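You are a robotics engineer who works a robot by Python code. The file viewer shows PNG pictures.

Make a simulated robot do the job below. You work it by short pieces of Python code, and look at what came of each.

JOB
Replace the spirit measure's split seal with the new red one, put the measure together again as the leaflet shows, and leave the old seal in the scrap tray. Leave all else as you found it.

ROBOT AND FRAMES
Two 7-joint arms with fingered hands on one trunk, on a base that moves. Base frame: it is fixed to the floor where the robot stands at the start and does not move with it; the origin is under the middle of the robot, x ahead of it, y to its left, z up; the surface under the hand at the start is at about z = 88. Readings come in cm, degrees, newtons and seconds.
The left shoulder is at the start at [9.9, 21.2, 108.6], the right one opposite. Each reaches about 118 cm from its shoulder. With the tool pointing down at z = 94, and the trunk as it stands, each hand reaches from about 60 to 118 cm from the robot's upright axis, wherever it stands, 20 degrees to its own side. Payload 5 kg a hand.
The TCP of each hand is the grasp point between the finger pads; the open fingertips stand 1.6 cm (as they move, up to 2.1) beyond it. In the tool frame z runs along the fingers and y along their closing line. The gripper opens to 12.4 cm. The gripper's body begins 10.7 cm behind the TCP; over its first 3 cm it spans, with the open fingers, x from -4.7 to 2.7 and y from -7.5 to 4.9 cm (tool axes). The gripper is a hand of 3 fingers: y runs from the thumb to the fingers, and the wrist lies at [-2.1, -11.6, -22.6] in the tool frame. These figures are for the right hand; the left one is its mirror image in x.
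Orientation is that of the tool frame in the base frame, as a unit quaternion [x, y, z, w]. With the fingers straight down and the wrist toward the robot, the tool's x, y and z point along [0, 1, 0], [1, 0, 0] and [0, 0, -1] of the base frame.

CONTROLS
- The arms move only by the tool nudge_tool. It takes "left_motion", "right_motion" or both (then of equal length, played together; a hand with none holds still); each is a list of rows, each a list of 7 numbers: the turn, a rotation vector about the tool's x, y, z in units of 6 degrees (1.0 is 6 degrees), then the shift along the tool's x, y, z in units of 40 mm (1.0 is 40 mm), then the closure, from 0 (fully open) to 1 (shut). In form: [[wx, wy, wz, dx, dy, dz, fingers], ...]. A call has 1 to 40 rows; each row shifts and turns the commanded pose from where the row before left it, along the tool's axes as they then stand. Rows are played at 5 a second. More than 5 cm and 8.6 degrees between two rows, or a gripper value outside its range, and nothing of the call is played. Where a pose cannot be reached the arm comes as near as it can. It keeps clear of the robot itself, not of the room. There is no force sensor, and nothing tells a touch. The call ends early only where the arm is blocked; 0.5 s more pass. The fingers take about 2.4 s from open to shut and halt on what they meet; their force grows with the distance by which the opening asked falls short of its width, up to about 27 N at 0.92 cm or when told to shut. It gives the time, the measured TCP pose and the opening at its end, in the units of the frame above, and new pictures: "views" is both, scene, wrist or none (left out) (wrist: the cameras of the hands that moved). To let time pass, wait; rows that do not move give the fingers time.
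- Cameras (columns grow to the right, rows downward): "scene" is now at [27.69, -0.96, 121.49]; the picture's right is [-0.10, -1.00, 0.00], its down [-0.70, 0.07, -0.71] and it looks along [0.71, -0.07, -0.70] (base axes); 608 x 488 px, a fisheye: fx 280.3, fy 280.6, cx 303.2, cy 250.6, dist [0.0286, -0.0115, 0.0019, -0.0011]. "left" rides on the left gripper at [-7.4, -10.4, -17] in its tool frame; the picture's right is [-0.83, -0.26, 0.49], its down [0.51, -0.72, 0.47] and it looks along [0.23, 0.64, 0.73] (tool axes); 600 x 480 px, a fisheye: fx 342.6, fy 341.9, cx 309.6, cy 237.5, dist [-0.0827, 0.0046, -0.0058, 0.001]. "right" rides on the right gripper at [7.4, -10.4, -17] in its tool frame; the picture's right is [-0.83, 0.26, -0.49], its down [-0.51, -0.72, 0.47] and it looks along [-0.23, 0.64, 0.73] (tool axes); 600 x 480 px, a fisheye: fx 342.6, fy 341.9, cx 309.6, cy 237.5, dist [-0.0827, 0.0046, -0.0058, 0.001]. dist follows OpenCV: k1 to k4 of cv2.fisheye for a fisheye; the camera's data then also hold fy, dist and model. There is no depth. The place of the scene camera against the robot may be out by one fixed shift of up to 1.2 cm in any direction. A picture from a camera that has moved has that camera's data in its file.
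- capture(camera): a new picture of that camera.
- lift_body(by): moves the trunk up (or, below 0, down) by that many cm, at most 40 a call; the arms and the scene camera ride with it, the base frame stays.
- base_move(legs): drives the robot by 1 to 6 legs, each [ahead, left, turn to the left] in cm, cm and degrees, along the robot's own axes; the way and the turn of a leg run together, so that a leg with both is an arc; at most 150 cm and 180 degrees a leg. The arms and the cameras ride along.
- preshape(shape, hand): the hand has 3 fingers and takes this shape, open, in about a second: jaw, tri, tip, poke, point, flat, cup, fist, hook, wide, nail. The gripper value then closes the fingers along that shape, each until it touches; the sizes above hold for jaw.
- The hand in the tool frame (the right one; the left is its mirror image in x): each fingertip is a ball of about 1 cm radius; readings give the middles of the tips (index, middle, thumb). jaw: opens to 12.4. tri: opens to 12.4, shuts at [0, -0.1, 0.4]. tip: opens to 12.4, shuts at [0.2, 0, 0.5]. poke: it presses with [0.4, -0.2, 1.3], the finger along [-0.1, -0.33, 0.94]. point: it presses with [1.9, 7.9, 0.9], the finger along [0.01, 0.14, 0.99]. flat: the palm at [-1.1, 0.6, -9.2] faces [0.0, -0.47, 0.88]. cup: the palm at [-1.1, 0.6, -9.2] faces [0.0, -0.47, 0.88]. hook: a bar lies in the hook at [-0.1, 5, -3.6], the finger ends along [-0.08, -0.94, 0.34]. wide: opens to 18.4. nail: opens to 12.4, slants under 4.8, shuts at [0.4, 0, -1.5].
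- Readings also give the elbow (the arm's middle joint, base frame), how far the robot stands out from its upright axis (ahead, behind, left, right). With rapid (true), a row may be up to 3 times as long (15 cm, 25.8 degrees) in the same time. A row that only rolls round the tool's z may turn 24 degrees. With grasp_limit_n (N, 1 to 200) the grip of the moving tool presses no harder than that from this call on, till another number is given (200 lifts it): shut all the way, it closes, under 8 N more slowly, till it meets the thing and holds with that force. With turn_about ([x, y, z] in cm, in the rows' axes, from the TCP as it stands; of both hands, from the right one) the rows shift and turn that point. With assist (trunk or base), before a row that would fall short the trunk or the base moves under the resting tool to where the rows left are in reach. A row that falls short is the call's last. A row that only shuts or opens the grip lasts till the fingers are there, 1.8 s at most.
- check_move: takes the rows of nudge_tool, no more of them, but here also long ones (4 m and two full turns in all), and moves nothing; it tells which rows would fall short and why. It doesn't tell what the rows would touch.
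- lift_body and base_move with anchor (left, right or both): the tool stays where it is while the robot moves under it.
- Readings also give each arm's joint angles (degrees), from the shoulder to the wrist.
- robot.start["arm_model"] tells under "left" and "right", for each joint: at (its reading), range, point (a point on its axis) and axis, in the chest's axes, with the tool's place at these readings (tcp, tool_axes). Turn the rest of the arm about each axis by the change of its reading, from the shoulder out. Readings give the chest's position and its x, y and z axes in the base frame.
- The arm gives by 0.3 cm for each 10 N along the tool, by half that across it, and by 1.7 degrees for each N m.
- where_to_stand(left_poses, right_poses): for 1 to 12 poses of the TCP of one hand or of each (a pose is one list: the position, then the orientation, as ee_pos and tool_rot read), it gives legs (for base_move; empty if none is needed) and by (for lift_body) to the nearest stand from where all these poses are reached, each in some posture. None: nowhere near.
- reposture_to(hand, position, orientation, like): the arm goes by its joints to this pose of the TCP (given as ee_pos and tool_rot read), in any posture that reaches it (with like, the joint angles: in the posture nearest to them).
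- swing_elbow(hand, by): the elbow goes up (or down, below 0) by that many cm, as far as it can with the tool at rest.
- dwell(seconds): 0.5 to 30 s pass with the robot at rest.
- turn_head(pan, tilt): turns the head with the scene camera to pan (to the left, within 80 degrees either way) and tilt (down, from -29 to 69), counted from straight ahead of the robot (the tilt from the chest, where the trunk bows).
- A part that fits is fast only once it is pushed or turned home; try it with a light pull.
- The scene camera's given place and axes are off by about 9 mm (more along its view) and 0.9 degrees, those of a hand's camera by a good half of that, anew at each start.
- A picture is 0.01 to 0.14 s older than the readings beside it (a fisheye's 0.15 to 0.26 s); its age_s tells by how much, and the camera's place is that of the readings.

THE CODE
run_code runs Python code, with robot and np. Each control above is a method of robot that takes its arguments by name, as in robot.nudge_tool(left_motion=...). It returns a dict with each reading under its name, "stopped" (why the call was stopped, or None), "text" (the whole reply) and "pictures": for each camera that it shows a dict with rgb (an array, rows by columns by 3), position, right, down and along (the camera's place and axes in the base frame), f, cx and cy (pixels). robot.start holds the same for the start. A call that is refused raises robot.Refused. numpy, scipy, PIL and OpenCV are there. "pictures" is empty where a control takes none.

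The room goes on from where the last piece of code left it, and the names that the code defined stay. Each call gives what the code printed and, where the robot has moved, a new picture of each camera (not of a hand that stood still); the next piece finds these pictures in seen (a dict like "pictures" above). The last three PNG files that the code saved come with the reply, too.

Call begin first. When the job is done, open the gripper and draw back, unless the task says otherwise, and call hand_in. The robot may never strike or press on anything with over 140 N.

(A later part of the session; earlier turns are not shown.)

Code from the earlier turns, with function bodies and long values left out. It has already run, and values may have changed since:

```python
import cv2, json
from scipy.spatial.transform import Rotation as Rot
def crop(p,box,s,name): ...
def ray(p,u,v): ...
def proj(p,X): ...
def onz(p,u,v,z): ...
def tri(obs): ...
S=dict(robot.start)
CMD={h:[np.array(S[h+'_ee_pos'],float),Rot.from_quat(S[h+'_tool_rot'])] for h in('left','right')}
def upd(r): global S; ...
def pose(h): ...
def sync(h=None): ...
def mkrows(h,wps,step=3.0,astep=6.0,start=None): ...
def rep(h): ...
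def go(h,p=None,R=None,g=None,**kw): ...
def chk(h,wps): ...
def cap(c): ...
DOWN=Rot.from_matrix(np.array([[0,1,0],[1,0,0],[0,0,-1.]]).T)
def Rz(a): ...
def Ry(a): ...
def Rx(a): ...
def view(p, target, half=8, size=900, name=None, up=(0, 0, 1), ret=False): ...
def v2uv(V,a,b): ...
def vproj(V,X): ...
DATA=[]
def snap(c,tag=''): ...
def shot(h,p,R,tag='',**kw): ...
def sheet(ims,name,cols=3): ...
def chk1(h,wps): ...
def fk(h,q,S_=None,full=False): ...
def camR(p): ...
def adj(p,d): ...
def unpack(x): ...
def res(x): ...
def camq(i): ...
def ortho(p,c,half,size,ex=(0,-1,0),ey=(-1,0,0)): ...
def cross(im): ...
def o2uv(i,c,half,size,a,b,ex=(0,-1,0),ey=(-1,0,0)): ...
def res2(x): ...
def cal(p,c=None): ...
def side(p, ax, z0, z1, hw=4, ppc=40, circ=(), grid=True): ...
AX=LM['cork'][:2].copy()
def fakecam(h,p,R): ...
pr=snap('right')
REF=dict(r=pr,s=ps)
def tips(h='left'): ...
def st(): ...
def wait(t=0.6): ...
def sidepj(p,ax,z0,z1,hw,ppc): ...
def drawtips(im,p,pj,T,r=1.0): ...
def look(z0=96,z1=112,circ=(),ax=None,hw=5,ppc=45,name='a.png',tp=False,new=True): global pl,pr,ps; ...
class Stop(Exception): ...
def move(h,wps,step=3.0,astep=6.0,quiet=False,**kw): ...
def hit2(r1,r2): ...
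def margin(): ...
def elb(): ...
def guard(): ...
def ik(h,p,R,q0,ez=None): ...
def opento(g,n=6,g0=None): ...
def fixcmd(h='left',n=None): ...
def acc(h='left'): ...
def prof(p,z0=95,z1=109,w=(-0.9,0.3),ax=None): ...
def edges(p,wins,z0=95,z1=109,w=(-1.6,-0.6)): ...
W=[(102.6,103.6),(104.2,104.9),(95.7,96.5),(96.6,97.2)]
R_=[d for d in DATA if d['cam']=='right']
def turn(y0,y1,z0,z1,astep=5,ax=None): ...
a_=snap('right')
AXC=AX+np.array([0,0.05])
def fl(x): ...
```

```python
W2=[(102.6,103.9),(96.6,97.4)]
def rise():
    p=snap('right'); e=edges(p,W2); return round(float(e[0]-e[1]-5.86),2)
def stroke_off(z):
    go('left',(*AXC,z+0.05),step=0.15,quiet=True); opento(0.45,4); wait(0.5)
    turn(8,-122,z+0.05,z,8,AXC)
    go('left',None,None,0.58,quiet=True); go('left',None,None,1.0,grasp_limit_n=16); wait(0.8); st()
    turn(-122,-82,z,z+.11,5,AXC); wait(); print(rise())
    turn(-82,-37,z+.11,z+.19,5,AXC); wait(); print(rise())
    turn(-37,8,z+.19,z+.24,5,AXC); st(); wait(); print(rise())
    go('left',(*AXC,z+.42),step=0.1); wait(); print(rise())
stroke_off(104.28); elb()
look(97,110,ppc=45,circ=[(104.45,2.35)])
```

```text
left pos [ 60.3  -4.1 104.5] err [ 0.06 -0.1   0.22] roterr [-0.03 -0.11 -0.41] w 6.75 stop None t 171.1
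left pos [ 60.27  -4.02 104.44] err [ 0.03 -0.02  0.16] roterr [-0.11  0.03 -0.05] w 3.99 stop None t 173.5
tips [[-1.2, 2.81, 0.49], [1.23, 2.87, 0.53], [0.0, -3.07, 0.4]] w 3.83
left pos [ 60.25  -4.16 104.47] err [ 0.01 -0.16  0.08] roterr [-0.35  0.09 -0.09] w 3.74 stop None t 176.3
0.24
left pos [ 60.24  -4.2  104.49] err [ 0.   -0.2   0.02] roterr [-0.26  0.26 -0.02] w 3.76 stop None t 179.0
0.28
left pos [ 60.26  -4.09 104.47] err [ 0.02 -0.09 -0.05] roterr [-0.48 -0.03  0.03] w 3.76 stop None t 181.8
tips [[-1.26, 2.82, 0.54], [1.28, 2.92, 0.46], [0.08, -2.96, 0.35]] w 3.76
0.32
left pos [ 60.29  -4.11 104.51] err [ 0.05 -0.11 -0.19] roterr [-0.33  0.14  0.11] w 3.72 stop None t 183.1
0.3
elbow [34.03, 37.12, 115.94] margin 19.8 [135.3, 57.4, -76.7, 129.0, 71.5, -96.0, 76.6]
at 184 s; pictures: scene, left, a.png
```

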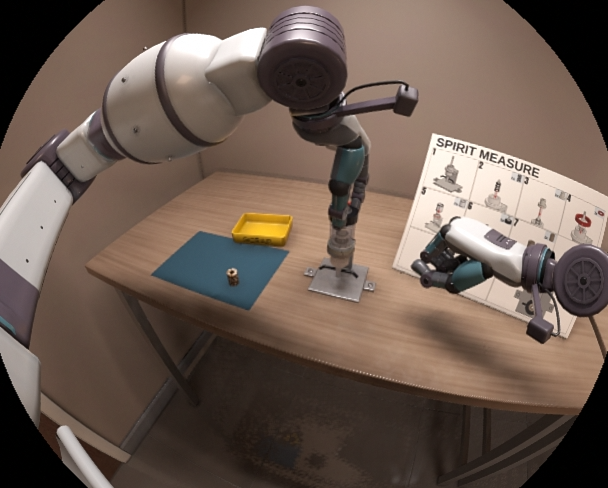

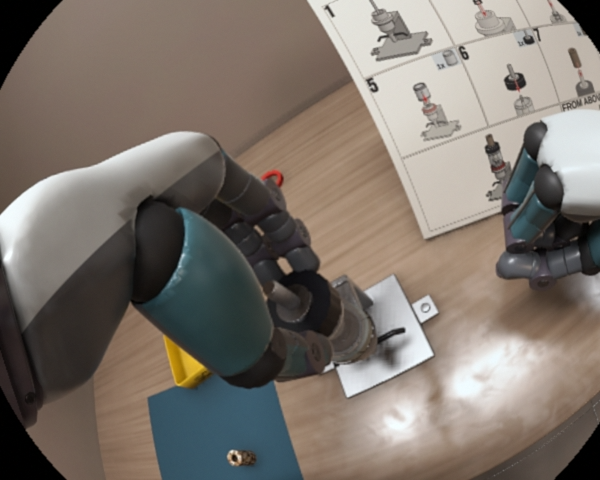

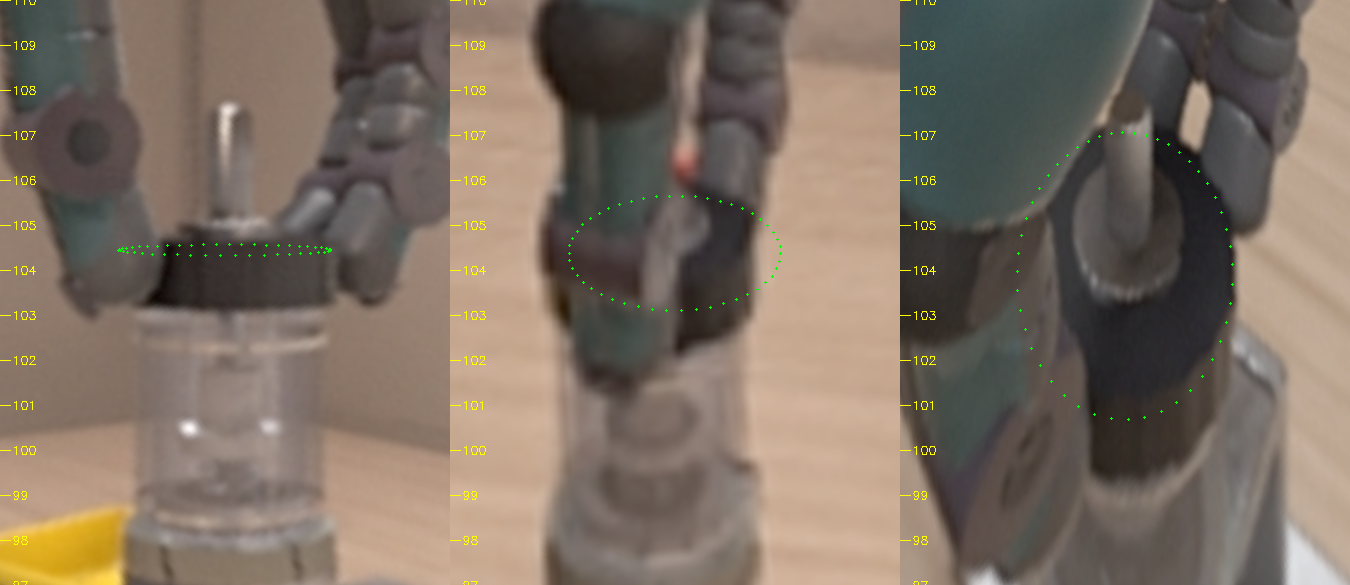

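```python
stroke_off(104.35); elb()
look(97,110,ppc=45,circ=[(104.45,2.35)])
```

```text
left pos [ 60.35  -4.03 104.65] err [ 0.11 -0.03  0.3 ] roterr [-0.3   0.2  -0.05] w 6.67 stop None t 191.1
left pos [ 60.36  -4.01 104.65] err [ 0.12 -0.01  0.3 ] roterr [-0.08  0.14  0.06] w 3.84 stop None t 193.4
tips [[-1.18, 2.77, 0.45], [1.21, 2.77, 0.42], [-0.02, -3.1, 0.25]] w 3.74
left pos [ 60.28  -4.2  104.71] err [ 0.04 -0.2   0.25] roterr [-0.02  0.23  0.02] w 3.68 stop None t 196.3
0.34
left pos [ 60.34  -4.04 104.72] err [ 0.1  -0.04  0.18] roterr [-0.26  0.   -0.28] w 3.66 stop None t 199.0
0.36
left pos [ 60.3   -3.97 104.86] err [0.06 0.03 0.27] roterr [-0.17  0.15 -0.13] w 3.55 stop None t 201.9
tips [[-1.31, 2.78, 0.53], [1.19, 2.7, 0.54], [0.01, -3.1, 0.38]] w 3.55
0.42
left pos [ 60.31  -4.01 104.82] err [ 0.07 -0.01  0.05] roterr [-0.02  0.32 -0.3 ] w 3.61 stop None t 203.0
0.4
elbow [33.66, 36.91, 116.58] margin 20.0 [136.6, 57.5, -77.7, 128.9, 72.0, -95.8, 76.2]
at 204 s; pictures: scene, a.png
```

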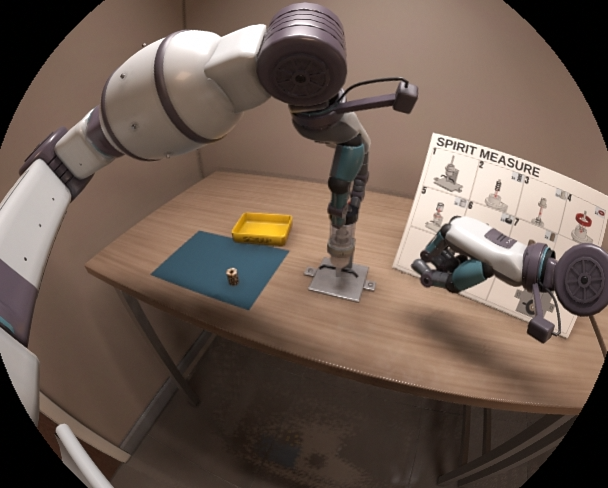

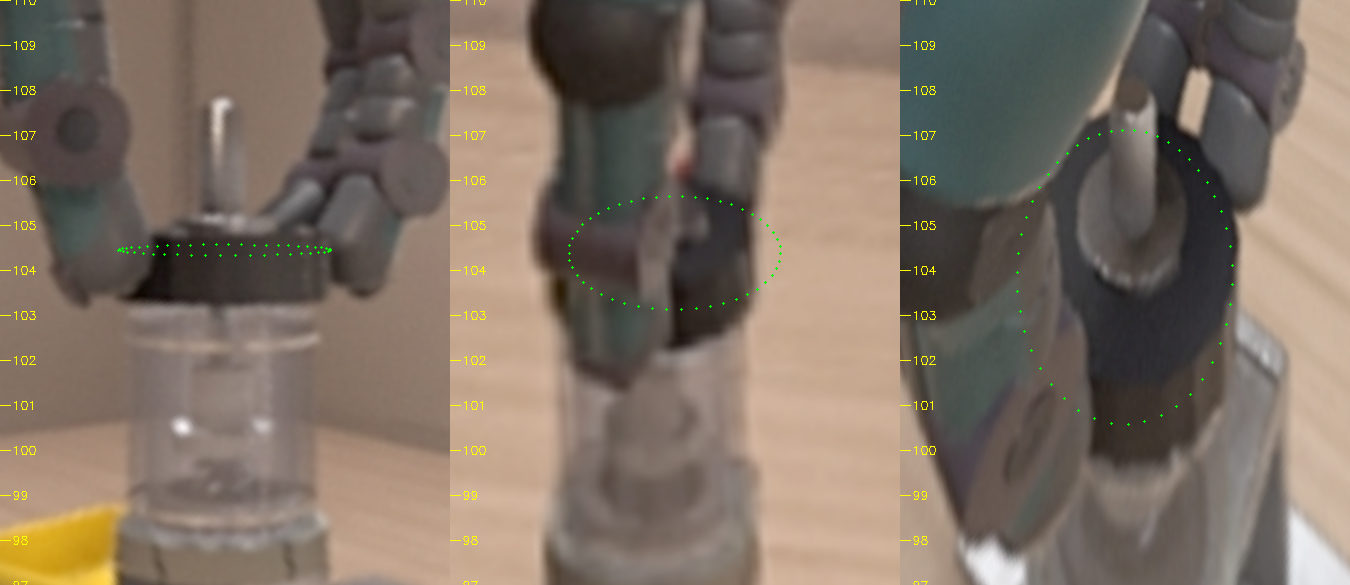

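```python
def trim(k=0.7,h='left'):
    p,R=CMD[h][0].copy(),CMD[h][1]; e=pose(h)[0]-p
    CMD[h][0]=p+k*e; er=(pose(h)[1]*R.inv()).as_rotvec(); CMD[h][1]=Rot.from_rotvec(0.4*er)*R
    go(h,p,R,quiet=True)
def stroke_off(z):
    go('left',CMD['left'][0]-[0,0,0.25],step=0.15,quiet=True); opento(0.45,4); wait(0.5)
    turn(8,-122,CMD['left'][0][2],z,8,AXC); trim()
    go('left',None,None,0.58,quiet=True); go('left',None,None,1.0,grasp_limit_n=16); wait(0.8); st()
    turn(-122,-82,z,z+.11,5,AXC); wait(); print(rise())
    turn(-82,-37,z+.11,z+.19,5,AXC); wait(); print(rise())
    turn(-37,8,z+.19,z+.24,5,AXC); st(); wait(); print(rise())
    go('left',(*AXC,z+.42),step=0.1); wait(); print(rise())
stroke_off(104.4); elb()
look(97,110,ppc=45,circ=[(104.45,2.35)])
```

```text
left pos [ 60.25  -4.07 104.72] err [ 0.01 -0.07  0.32] roterr [-0.28 -0.16 -0.52] w 6.68 stop None t 211.0
left pos [ 60.2   -3.96 104.34] err [-0.04  0.04 -0.06] roterr [-0.11  0.03  0.09] w 4.02 stop None t 214.0
tips [[-1.19, 2.8, 0.52], [1.25, 2.97, 0.5], [-0.02, -2.99, 0.33]] w 3.89
left pos [ 60.16  -4.16 104.46] err [-0.08 -0.16 -0.05] roterr [-0.23 -0.02 -0.09] w 3.77 stop None t 216.9
0.42
left pos [ 60.13  -3.99 104.58] err [-0.11  0.01 -0.01] roterr [ 0.31 -0.1  -0.02] w 3.7 stop None t 219.8
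0.42
left pos [ 60.1   -4.07 104.65] err [-0.14 -0.07  0.01] roterr [0.16 0.01 0.19] w 3.66 stop None t 222.5
tips [[-1.3, 2.82, 0.46], [1.23, 2.82, 0.42], [-0.11, -3.04, 0.32]] w 3.66
0.46
left pos [ 60.07  -4.05 104.69] err [-0.17 -0.05 -0.13] roterr [ 0.15  0.17 -0.05] w 3.61 stop None t 223.8
0.48
elbow [34.22, 36.84, 115.73] margin 20.1 [132.0, 57.2, -74.7, 129.4, 69.8, -97.0, 76.3]
at 224 s; pictures: scene, a.png
```

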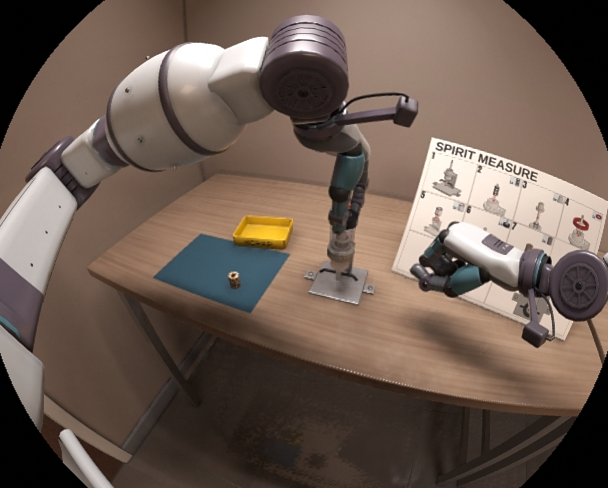

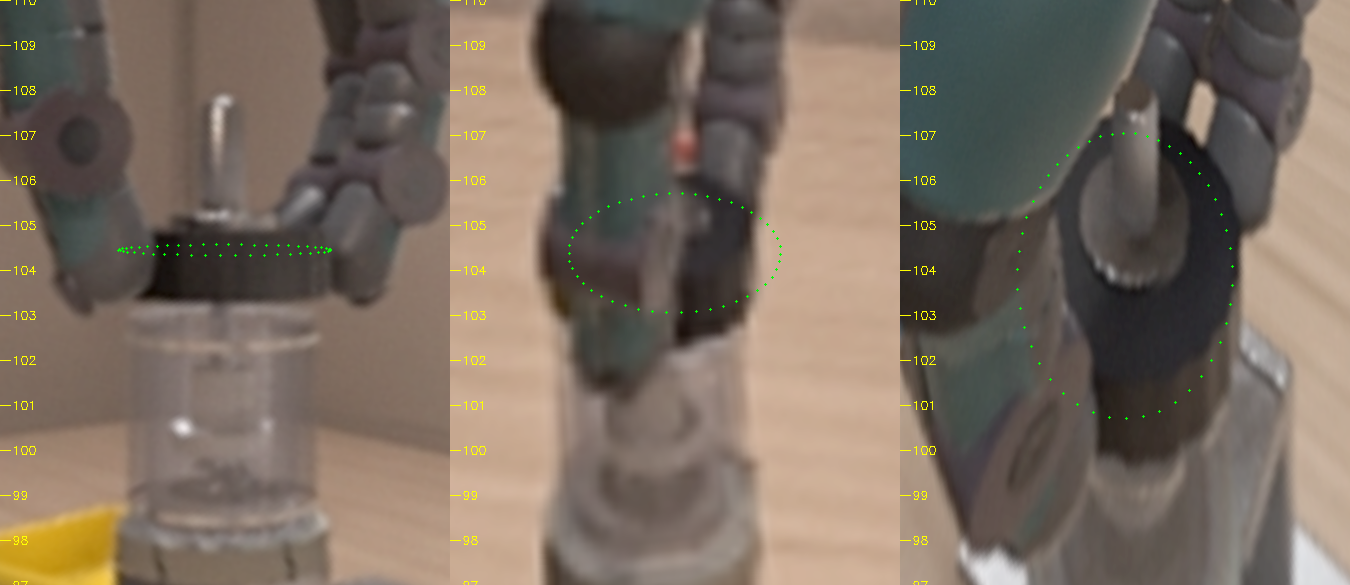

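```python
stroke_off(104.48); elb(); print(S['chest position'])
look(97,110,ppc=45,circ=[(104.45,2.35)])
```

```text
left pos [ 60.28  -4.14 104.49] err [ 0.04 -0.14  0.01] roterr [-0.11  0.03 -0.05] w 6.66 stop None t 231.9
left pos [ 60.08  -4.07 104.42] err [-0.16 -0.07 -0.06] roterr [0.03 0.11 0.09] w 3.88 stop None t 234.7
tips [[-1.19, 2.7, 0.44], [1.27, 2.88, 0.52], [-0.06, -3.09, 0.3]] w 3.79
left pos [ 60.03  -3.91 104.32] err [-0.21  0.09 -0.27] roterr [-0.02  0.23 -0.09] w 3.86 stop None t 237.5
0.46
left pos [ 60.13  -4.19 104.44] err [-0.11 -0.19 -0.23] roterr [-0.1  -0.05 -0.13] w 3.86 stop None t 240.2
0.44
left pos [ 60.18  -4.15 104.49] err [-0.06 -0.15 -0.23] roterr [-0.08 -0.09 -0.3 ] w 3.86 stop None t 243.0
tips [[-1.22, 2.7, 0.41], [1.23, 2.92, 0.49], [-0.06, -3.14, 0.36]] w 3.86
0.46
left pos [ 60.26  -4.06 104.55] err [ 0.02 -0.06 -0.35] roterr [-0.25  0.06 -0.05] w 3.63 stop None t 244.0
0.46
elbow [34.1, 36.64, 115.52] margin 20.3 [131.2, 57.1, -73.9, 129.4, 69.7, -97.1, 76.3]
[3.55, -22.54, 112.32]
at 245 s; pictures: scene, a.png
```

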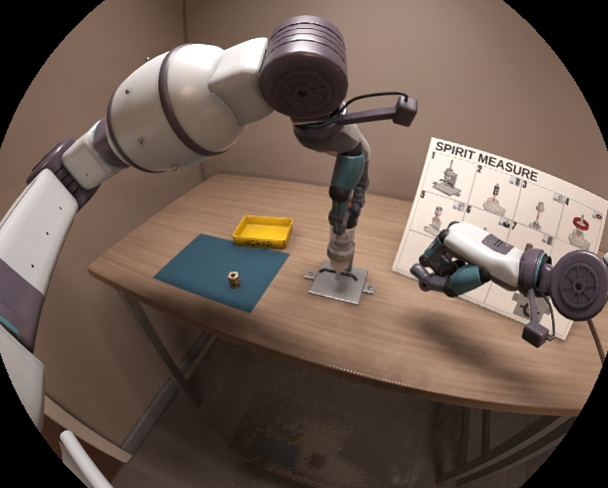

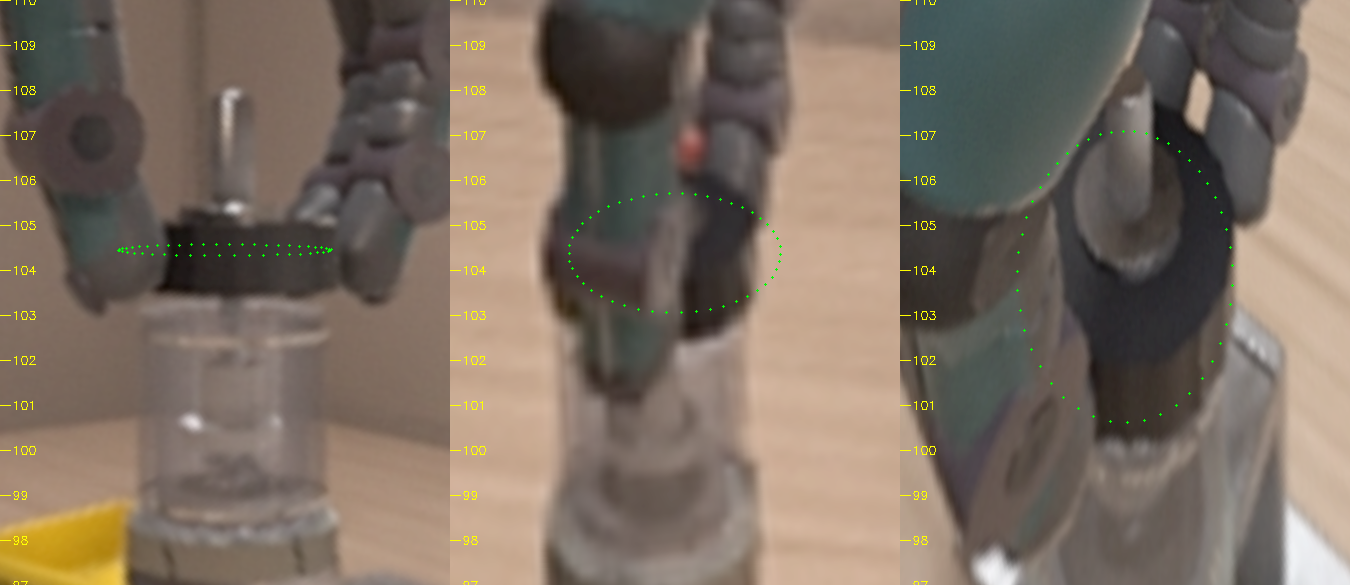

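```python
R_=[d for d in DATA if d['cam']=='right']
go('left',(*AXC,105.1),step=0.1); wait(); print(rise()); st()
b_=DATA[-1]
for d in R_[-7:]+[b_]: print(fl(edges(d,W2)),fl(edges(d,W2,w=(-0.5,0.8))))
sheet([side(cal(d),AX,96,108.5,3,70) for d in (R_[-6],R_[-3],R_[-1],b_)],'b.png',4)
```

```text
left pos [ 60.27  -4.06 104.57] err [ 0.03 -0.06 -0.53] roterr [-0.25  0.06  0.03] w 3.67 stop None t 245.1
0.46
tips [[-1.22, 2.7, 0.41], [1.23, 2.92, 0.49], [-0.14, -3.09, 0.39]] w 3.67
[103.3, 96.96] [103.26, 96.72]
[103.3, 96.96] [103.26, 96.72]
[103.3, 96.98] [102.62, 96.7]
[103.42, 97.12] [103.38, 97.06]
[103.46, 97.14] [103.4, 97.08]
[103.46, 97.14] [103.4, 97.06]
[103.46, 97.14] [103.4, 97.04]
[103.46, 97.14] [103.4, 96.76]
at 246 s; pictures: scene, b.png
```

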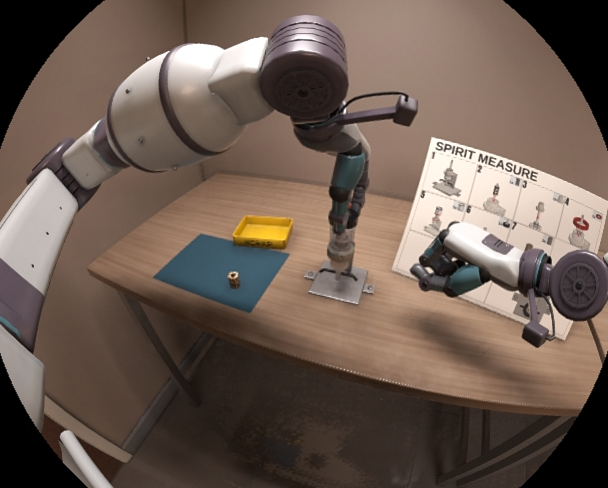

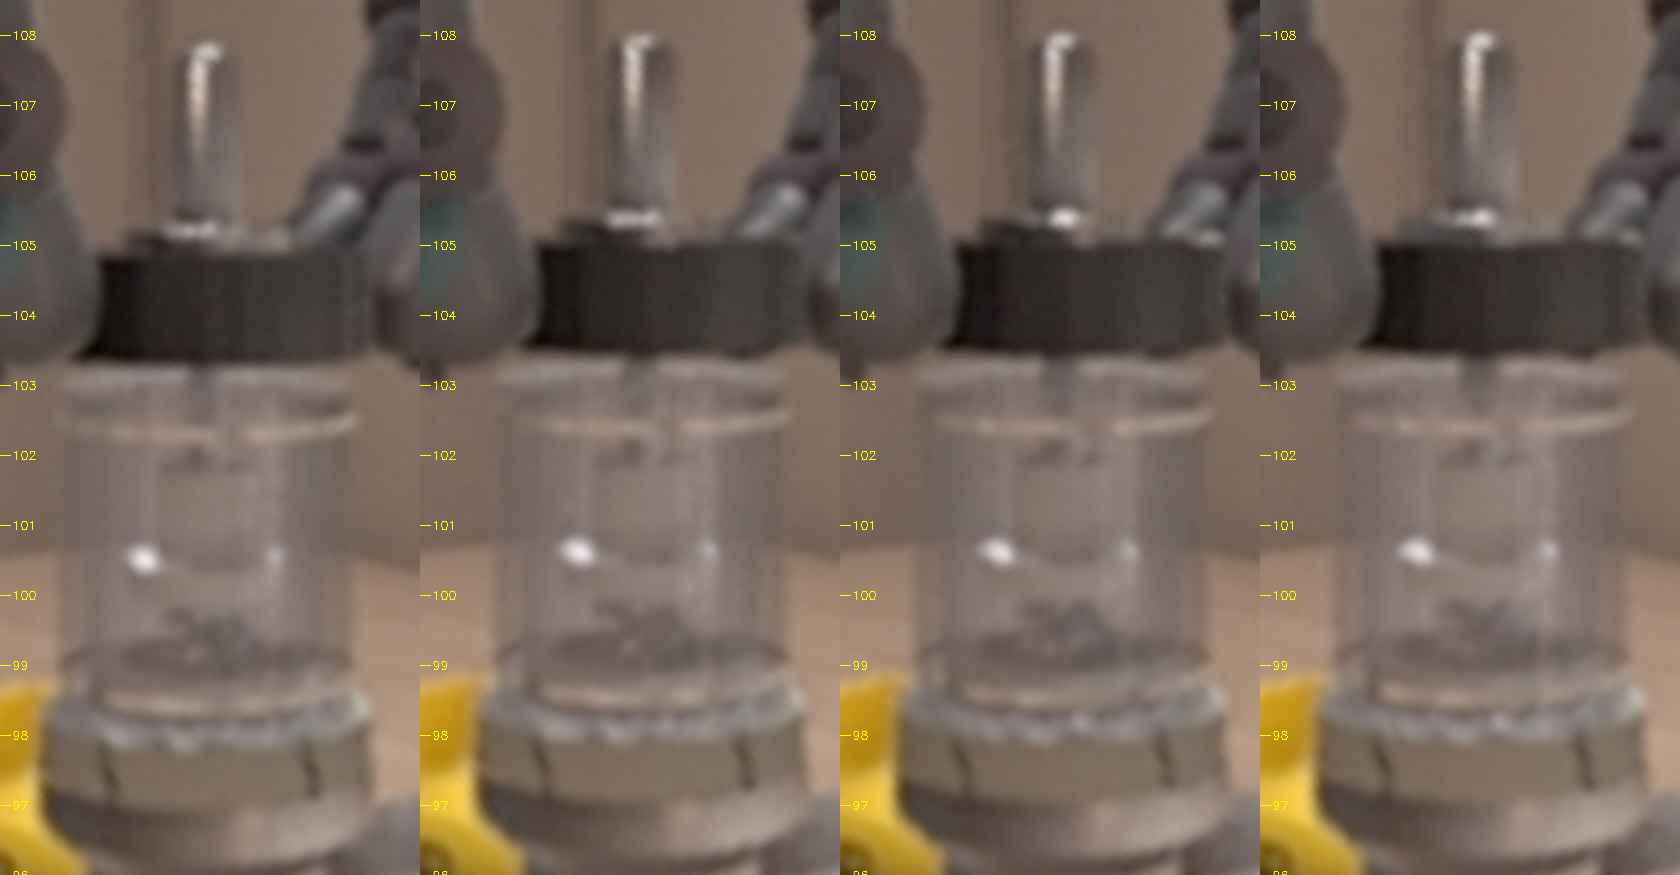

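```python
go('left',(*AXC,104.62),step=0.15); wait(); rep('left'); print(rise()); opento(0.45,5); wait(); rep('left'); print(rise())
turn(8,-30,104.62,104.62,8,AXC); go('left',(*AXC,111),step=1.5); wait(); print(rise())
look(96,110,ppc=60,hw=4.5,circ=[])
```

```text
left pos [ 60.22  -4.06 104.52] err [-0.02 -0.06 -0.1 ] roterr [-0.16 -0.01  0.03] w 3.66 stop None t 246.8
left pos [ 60.22  -4.07 104.52] err [-0.02 -0.07 -0.1 ] roterr [-0.16 -0.01  0.03] w 3.7 stop None t 247.4
0.48
left pos [ 59.99  -3.87 104.63] err [-0.25  0.13  0.01] roterr [0.   0.   0.03] w 6.62 stop None t 250.5
0.48
left pos [ 60.36  -3.9  104.68] err [0.12 0.1  0.06] roterr [0.   0.   0.26] w 6.62 stop None t 252.0
left pos [ 60.22  -3.99 110.97] err [-0.02  0.01 -0.03] roterr [0.   0.   0.16] w 6.62 stop None t 253.4
0.48
at 254 s; pictures: scene, left, a.png
```

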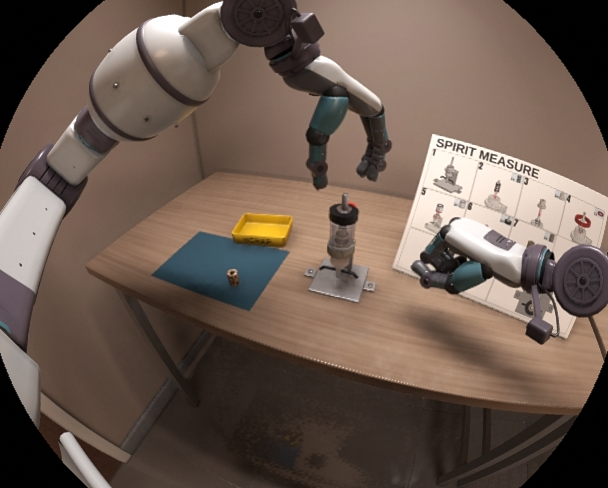

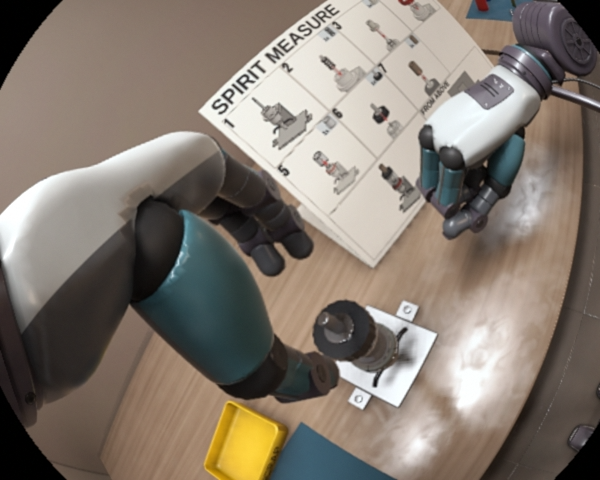

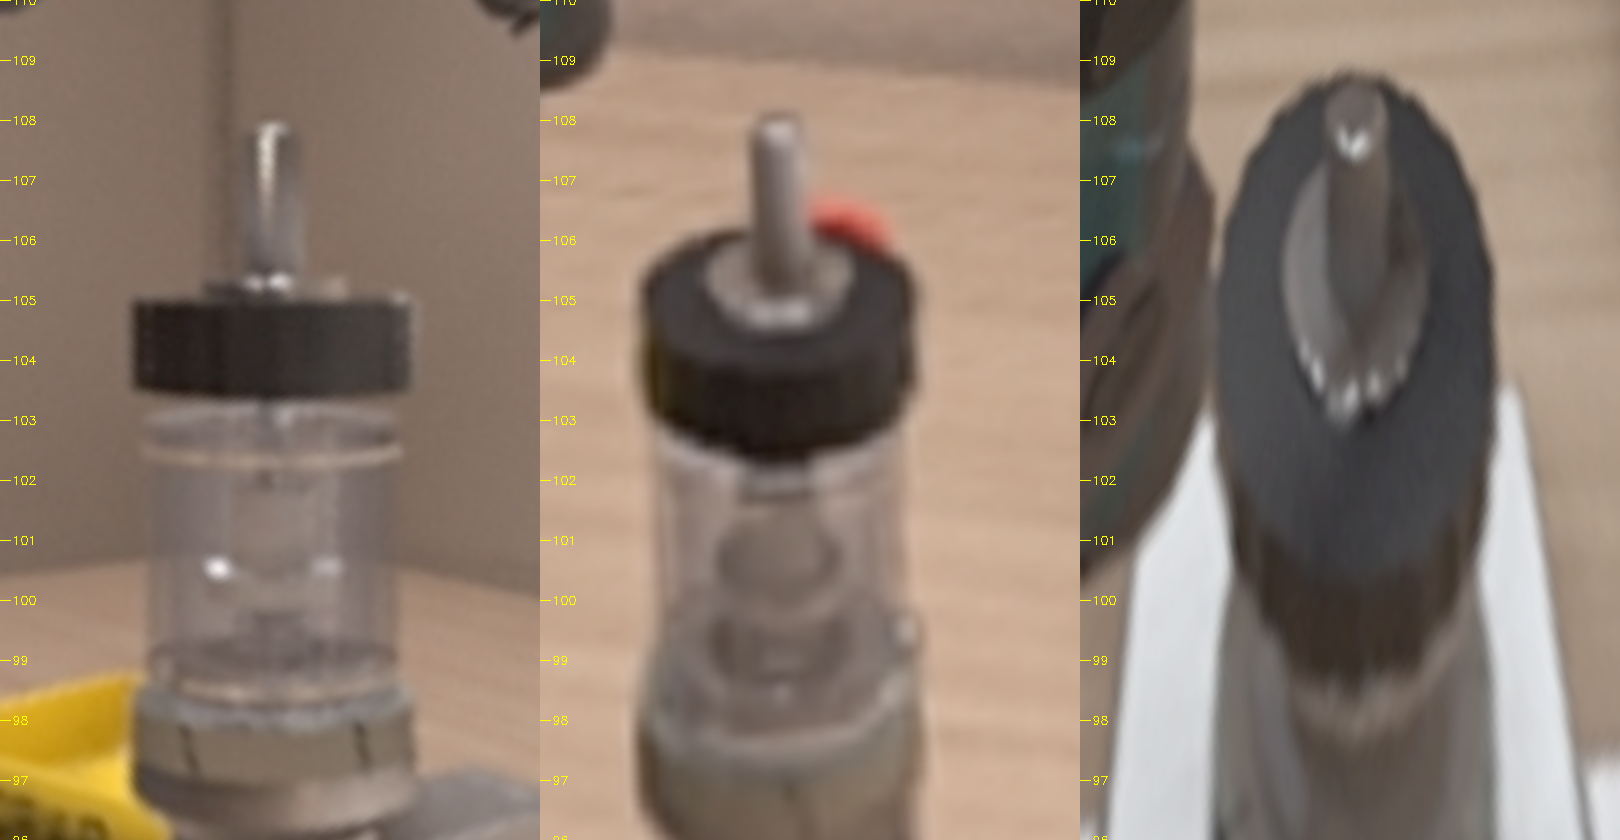

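```python
turn(-30,-82,111,111,8,AX); go('left',(*AX,104.55),step=1.0); wait(); trim(0.5); wait(); rep('left')
go('left',None,None,0.58,quiet=True); go('left',None,None,1.0,grasp_limit_n=10); wait(0.8); st(); rep('left'); print(rise())
for z in [104.7,104.85]:
    go('left',(*AX,z),step=0.2); wait(); print(rise())
look(98,110,ppc=50,hw=4.5)
```

```text
left pos [ 60.22  -4.   110.96] err [-0.02  0.05 -0.04] roterr [ 0.12 -0.11 -0.2 ] w 6.62 stop None t 255.9
left pos [ 60.31  -3.9  104.57] err [0.07 0.15 0.02] roterr [ 0.12 -0.11  0.02] w 6.62 stop None t 257.7
left pos [ 60.27  -4.15 104.47] err [ 0.03 -0.1  -0.08] roterr [ 0.13 -0.22  0.02] w 6.62 stop None t 259.3
left pos [ 60.28  -4.18 104.47] err [ 0.04 -0.13 -0.08] roterr [ 0.13 -0.22  0.02] w 4.16 stop None t 261.7
tips [[-1.22, 2.82, 0.44], [1.16, 2.92, 0.5], [-0.04, -3.13, 0.31]] w 4.01
left pos [ 60.28  -4.16 104.45] err [ 0.04 -0.11 -0.1 ] roterr [ 0.01 -0.11  0.02] w 4.01 stop None t 262.5
0.5
left pos [ 60.28  -4.14 104.49] err [ 0.04 -0.09 -0.21] roterr [ 0.12 -0.11  0.02] w 4.01 stop None t 262.9
0.5
left pos [ 60.27  -4.03 104.62] err [ 0.03  0.02 -0.23] roterr [ 0.12 -0.11  0.02] w 3.98 stop None t 264.0
0.48
at 265 s; pictures: scene, left, a.png
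```

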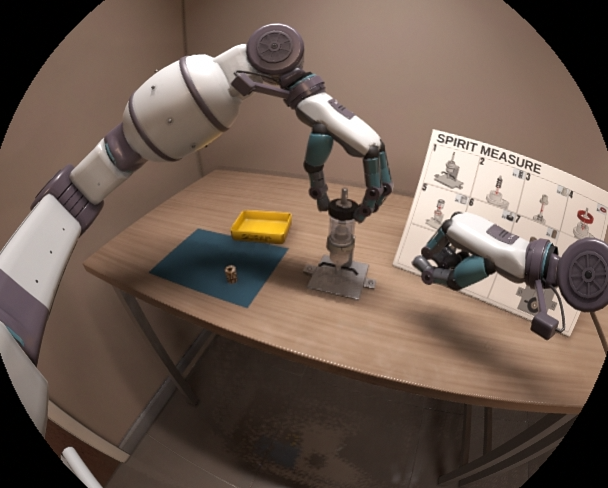

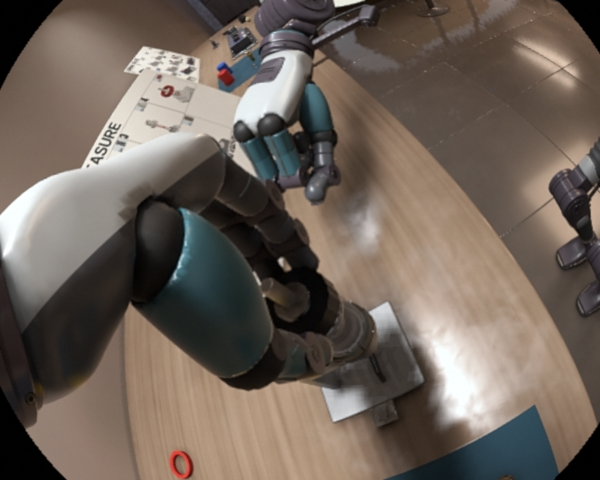

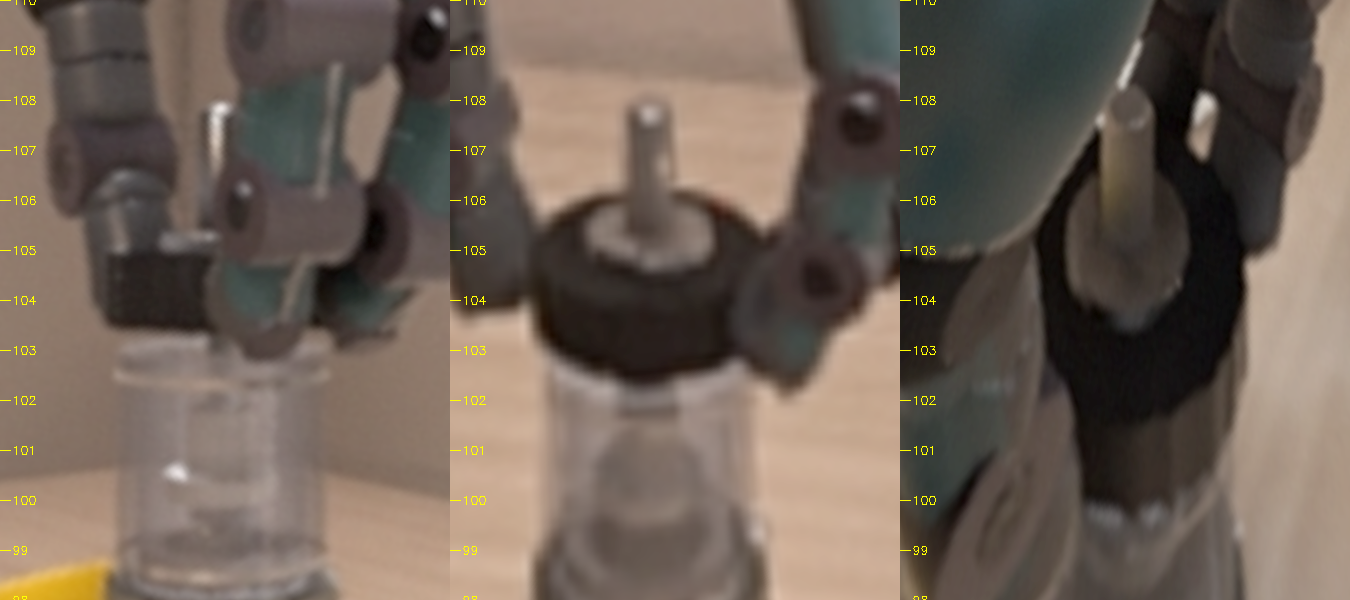

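```python
go('left',(*AX,104.68),step=0.2,grasp_limit_n=25,quiet=True); wait(0.8); st()
turn(-82,-30,104.68,104.72,5,AX); wait(); print(rise())
ims=[]
def enh(im,lo=0,hi=130): return np.clip((im.astype(float)-lo)/(hi-lo)*255,0,255).astype(np.uint8)
for y in [-30,-26,-22,-18,-14,-10]:
    go('left',(*AX,104.72),Rz(y)*DOWN,quiet=True); wait(0.5); p=snap('left')
    ims.append(enh(cv2.resize(p['rgb'][255:350,265:360],None,fx=5,fy=5,interpolation=cv2.INTER_CUBIC)))
sheet(ims,'a.png',3); print(rise()); st(); rep('left')
```

```text
tips [[-1.37, 2.7, 0.48], [1.2, 2.78, 0.49], [0.11, -2.98, 0.34]] w 3.62
left pos [ 60.25  -4.02 104.63] err [ 0.01  0.03 -0.09] roterr [ 0.16 -0.04  0.  ] w 3.59 stop None t 268.7
0.5
0.54
tips [[-1.17, 2.65, 0.48], [1.15, 2.76, 0.52], [-0.09, -3.01, 0.4]] w 3.54
left pos [ 60.24  -4.03 104.66] err [ 0.    0.02 -0.06] roterr [-0.07  0.09 -0.14] w 3.54 stop None t 275.3
at 275 s; pictures: scene, left, a.png
```

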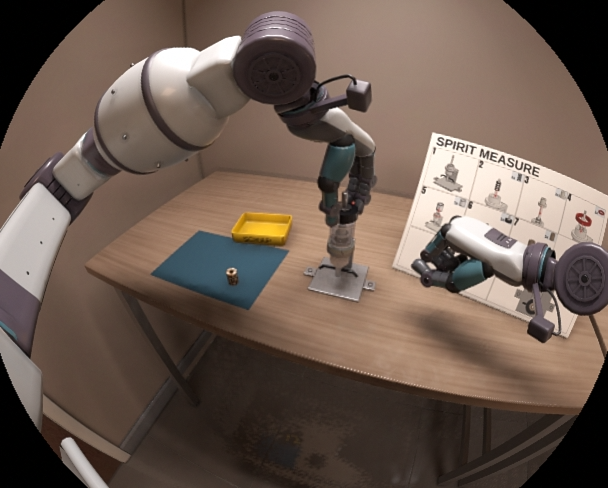

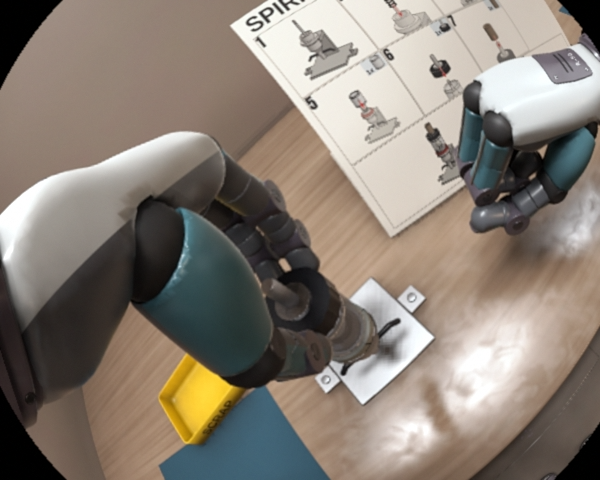

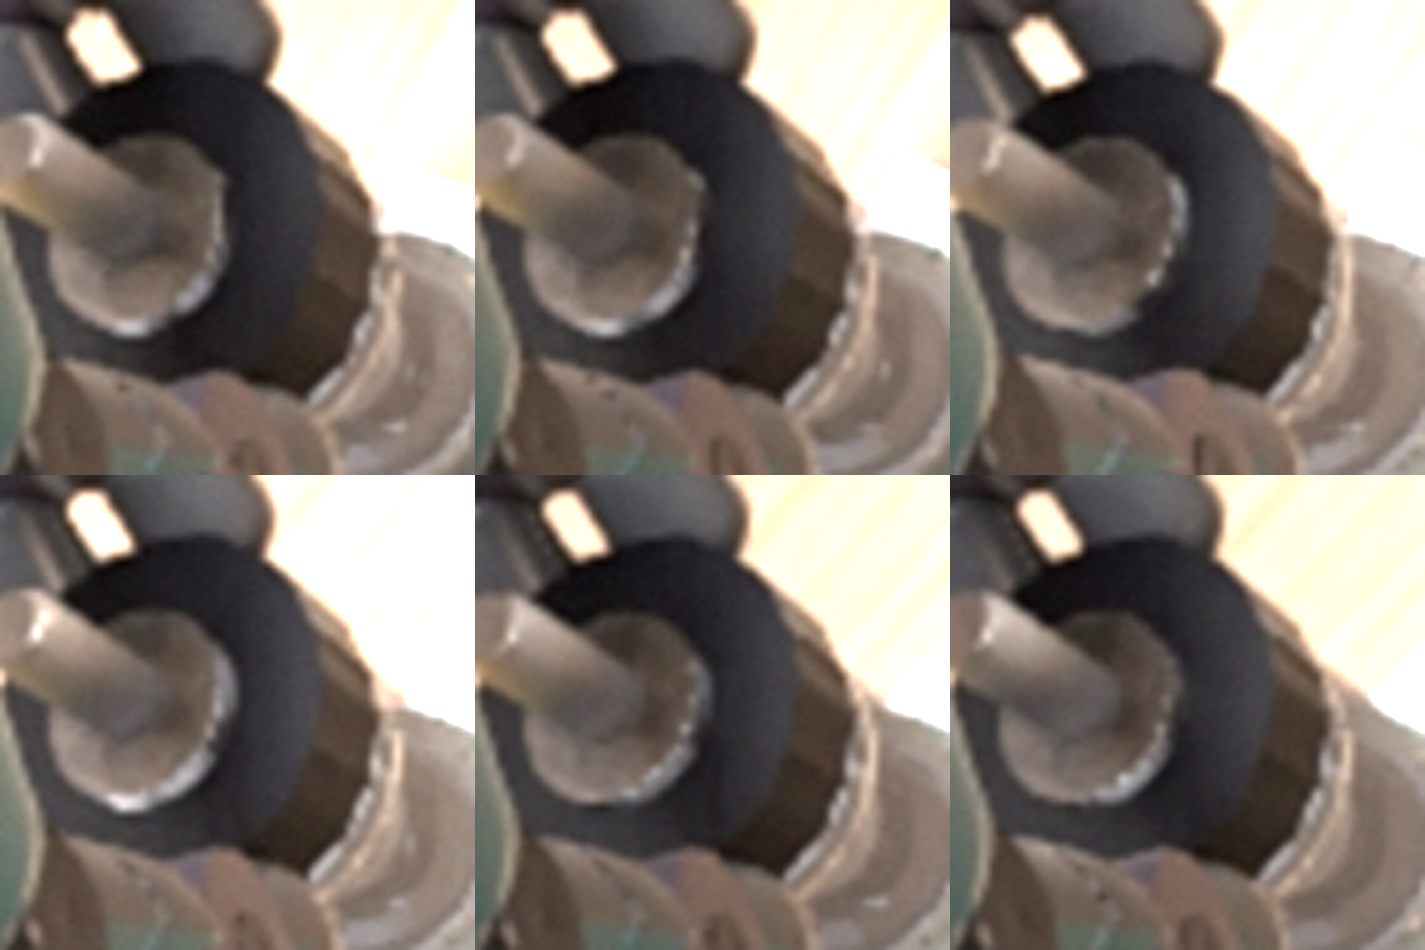

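```python
turn(-10,8,104.72,104.75,5,AX); go('left',(*AX,104.9),step=0.2); wait(); print(rise())
AXC=AX.copy()
stroke_off(104.58); elb(); print(S['chest position'])
look(97,110,ppc=45,circ=[(104.45,2.35)])
```

```text
left pos [ 60.24  -4.06 104.67] err [ 0.   -0.01 -0.08] roterr [-0.02  0.32  0.19] w 3.56 stop None t 276.6
left pos [ 60.16  -4.13 104.63] err [-0.08 -0.08 -0.27] roterr [0.15 0.17 0.28] w 3.55 stop None t 277.3
0.56
left pos [ 60.19  -3.95 104.46] err [-0.05  0.1  -0.12] roterr [-0.19  0.17 -0.27] w 6.72 stop None t 285.1
left pos [ 60.34  -4.06 104.76] err [ 0.1  -0.01  0.18] roterr [ 0.03  0.11 -0.16] w 3.98 stop None t 287.9
tips [[-1.38, 2.78, 0.55], [1.37, 2.8, 0.36], [0.05, -3.08, 0.33]] w 3.92
left pos [ 60.27  -4.09 104.81] err [ 0.03 -0.04  0.12] roterr [ 0.23  0.02 -0.09] w 3.83 stop None t 291.1
0.58
left pos [ 60.19  -4.02 104.75] err [-0.05  0.03 -0.02] roterr [-0.26  0.    0.34] w 3.72 stop None t 293.9
0.66
left pos [ 60.22  -3.98 104.86] err [-0.02  0.07  0.04] roterr [0.31 0.18 0.19] w 3.7 stop None t 296.7
tips [[-1.19, 2.78, 0.54], [1.28, 2.7, 0.51], [-0.14, -3.12, 0.4]] w 3.7
0.68
left pos [ 60.21  -3.99 104.89] err [-0.03  0.06 -0.11] roterr [0.31 0.18 0.11] w 3.7 stop None t 297.8
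0.64
elbow [35.11, 36.34, 113.97] margin 20.8 [129.1, 56.2, -70.0, 129.0, 69.5, -99.9, 75.3]
[3.8, -22.57, 111.91]
at 298 s; pictures: scene, left, a.png
```

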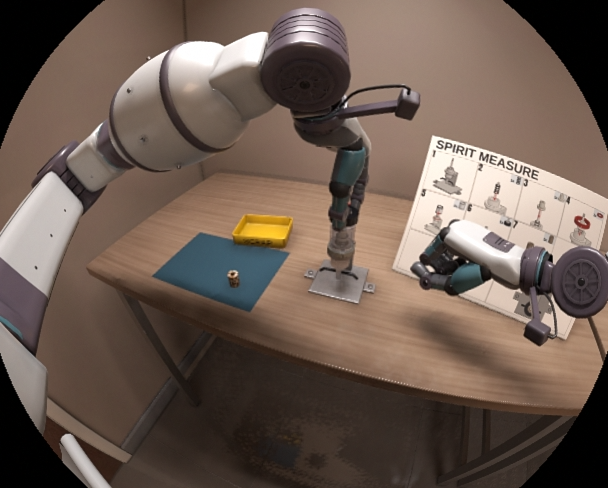

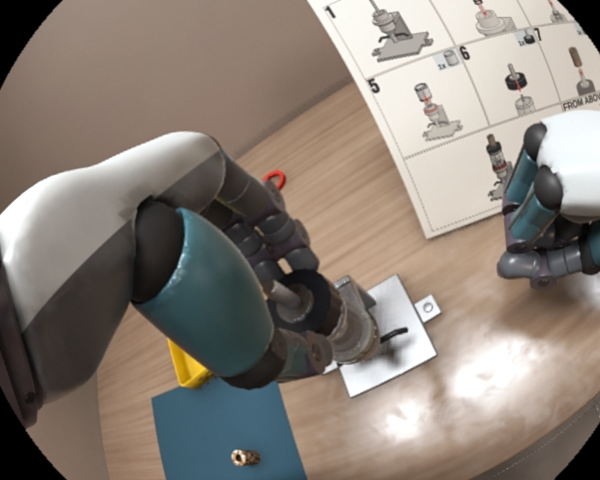

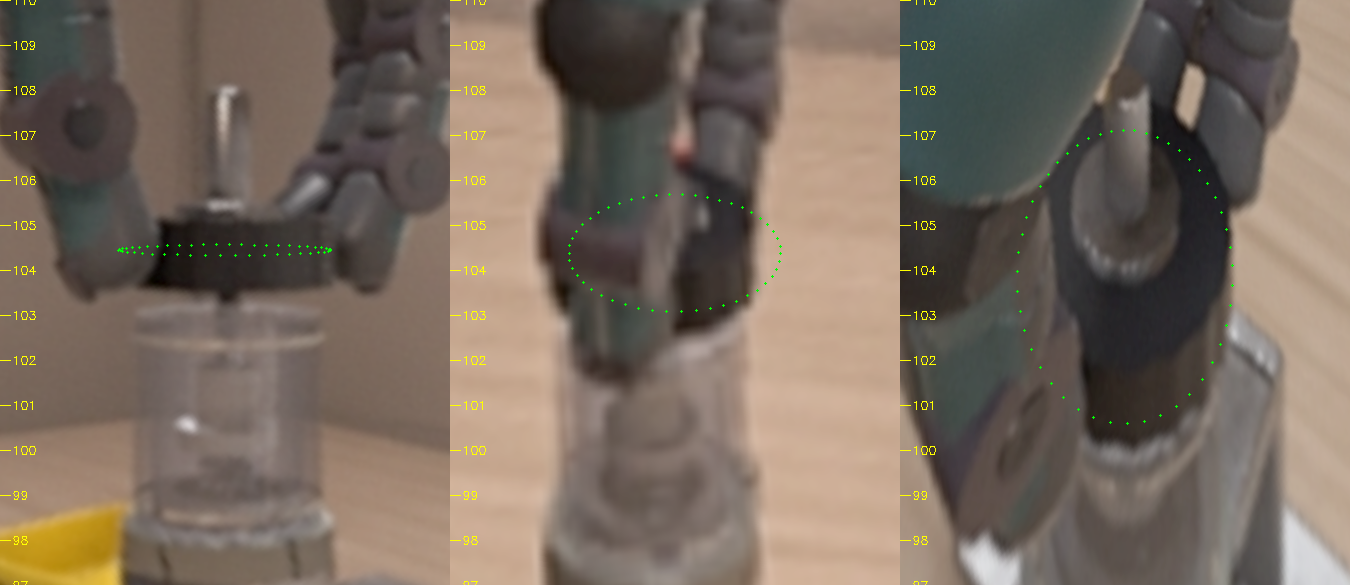

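```python
go('left',(*AX,105.15),step=0.2); wait(); r_=rise(); print(r_)
if r_<0.75:
    go('left',(*AX,105.0),step=0.2,quiet=True)
    stroke_off(104.62); elb()
look(97,110,ppc=45,circ=[(104.45,2.35)])
```

```text
left pos [ 60.08  -3.99 104.91] err [-0.16  0.06 -0.24] roterr [0.31 0.18 0.11] w 3.65 stop None t 298.9
0.64
left pos [ 60.07  -4.07 104.84] err [-0.17 -0.02  0.22] roterr [-0.05  0.25 -0.27] w 6.67 stop None t 312.8
left pos [ 60.14  -4.18 104.4 ] err [-0.1  -0.13 -0.22] roterr [ 0.17  0.19 -0.05] w 4.1 stop None t 315.8
tips [[-1.34, 2.76, 0.48], [1.2, 2.77, 0.44], [-0.06, -2.98, 0.29]] w 3.97
left pos [ 60.13  -4.2  104.45] err [-0.11 -0.15 -0.28] roterr [-0.01  0.11  0.02] w 3.86 stop None t 318.5
0.66
left pos [ 60.26  -4.14 104.62] err [ 0.02 -0.09 -0.19] roterr [ 0.26 -0.26  0.08] w 3.82 stop None t 321.4
0.7
left pos [ 60.32  -4.2  104.79] err [ 0.08 -0.15 -0.07] roterr [-0.08 -0.09  0.03] w 3.8 stop None t 324.2
tips [[-1.3, 2.65, 0.52], [1.33, 2.69, 0.5], [0.05, -3.06, 0.28]] w 3.8
0.72
left pos [ 60.29  -4.2  104.79] err [ 0.05 -0.15 -0.25] roterr [0.   0.   0.03] w 3.83 stop None t 325.3
0.74
elbow [35.08, 36.13, 113.77] margin 21.0 [128.1, 56.1, -69.2, 129.2, 69.0, -99.9, 75.4]
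at 326 s; pictures: scene, a.png
```

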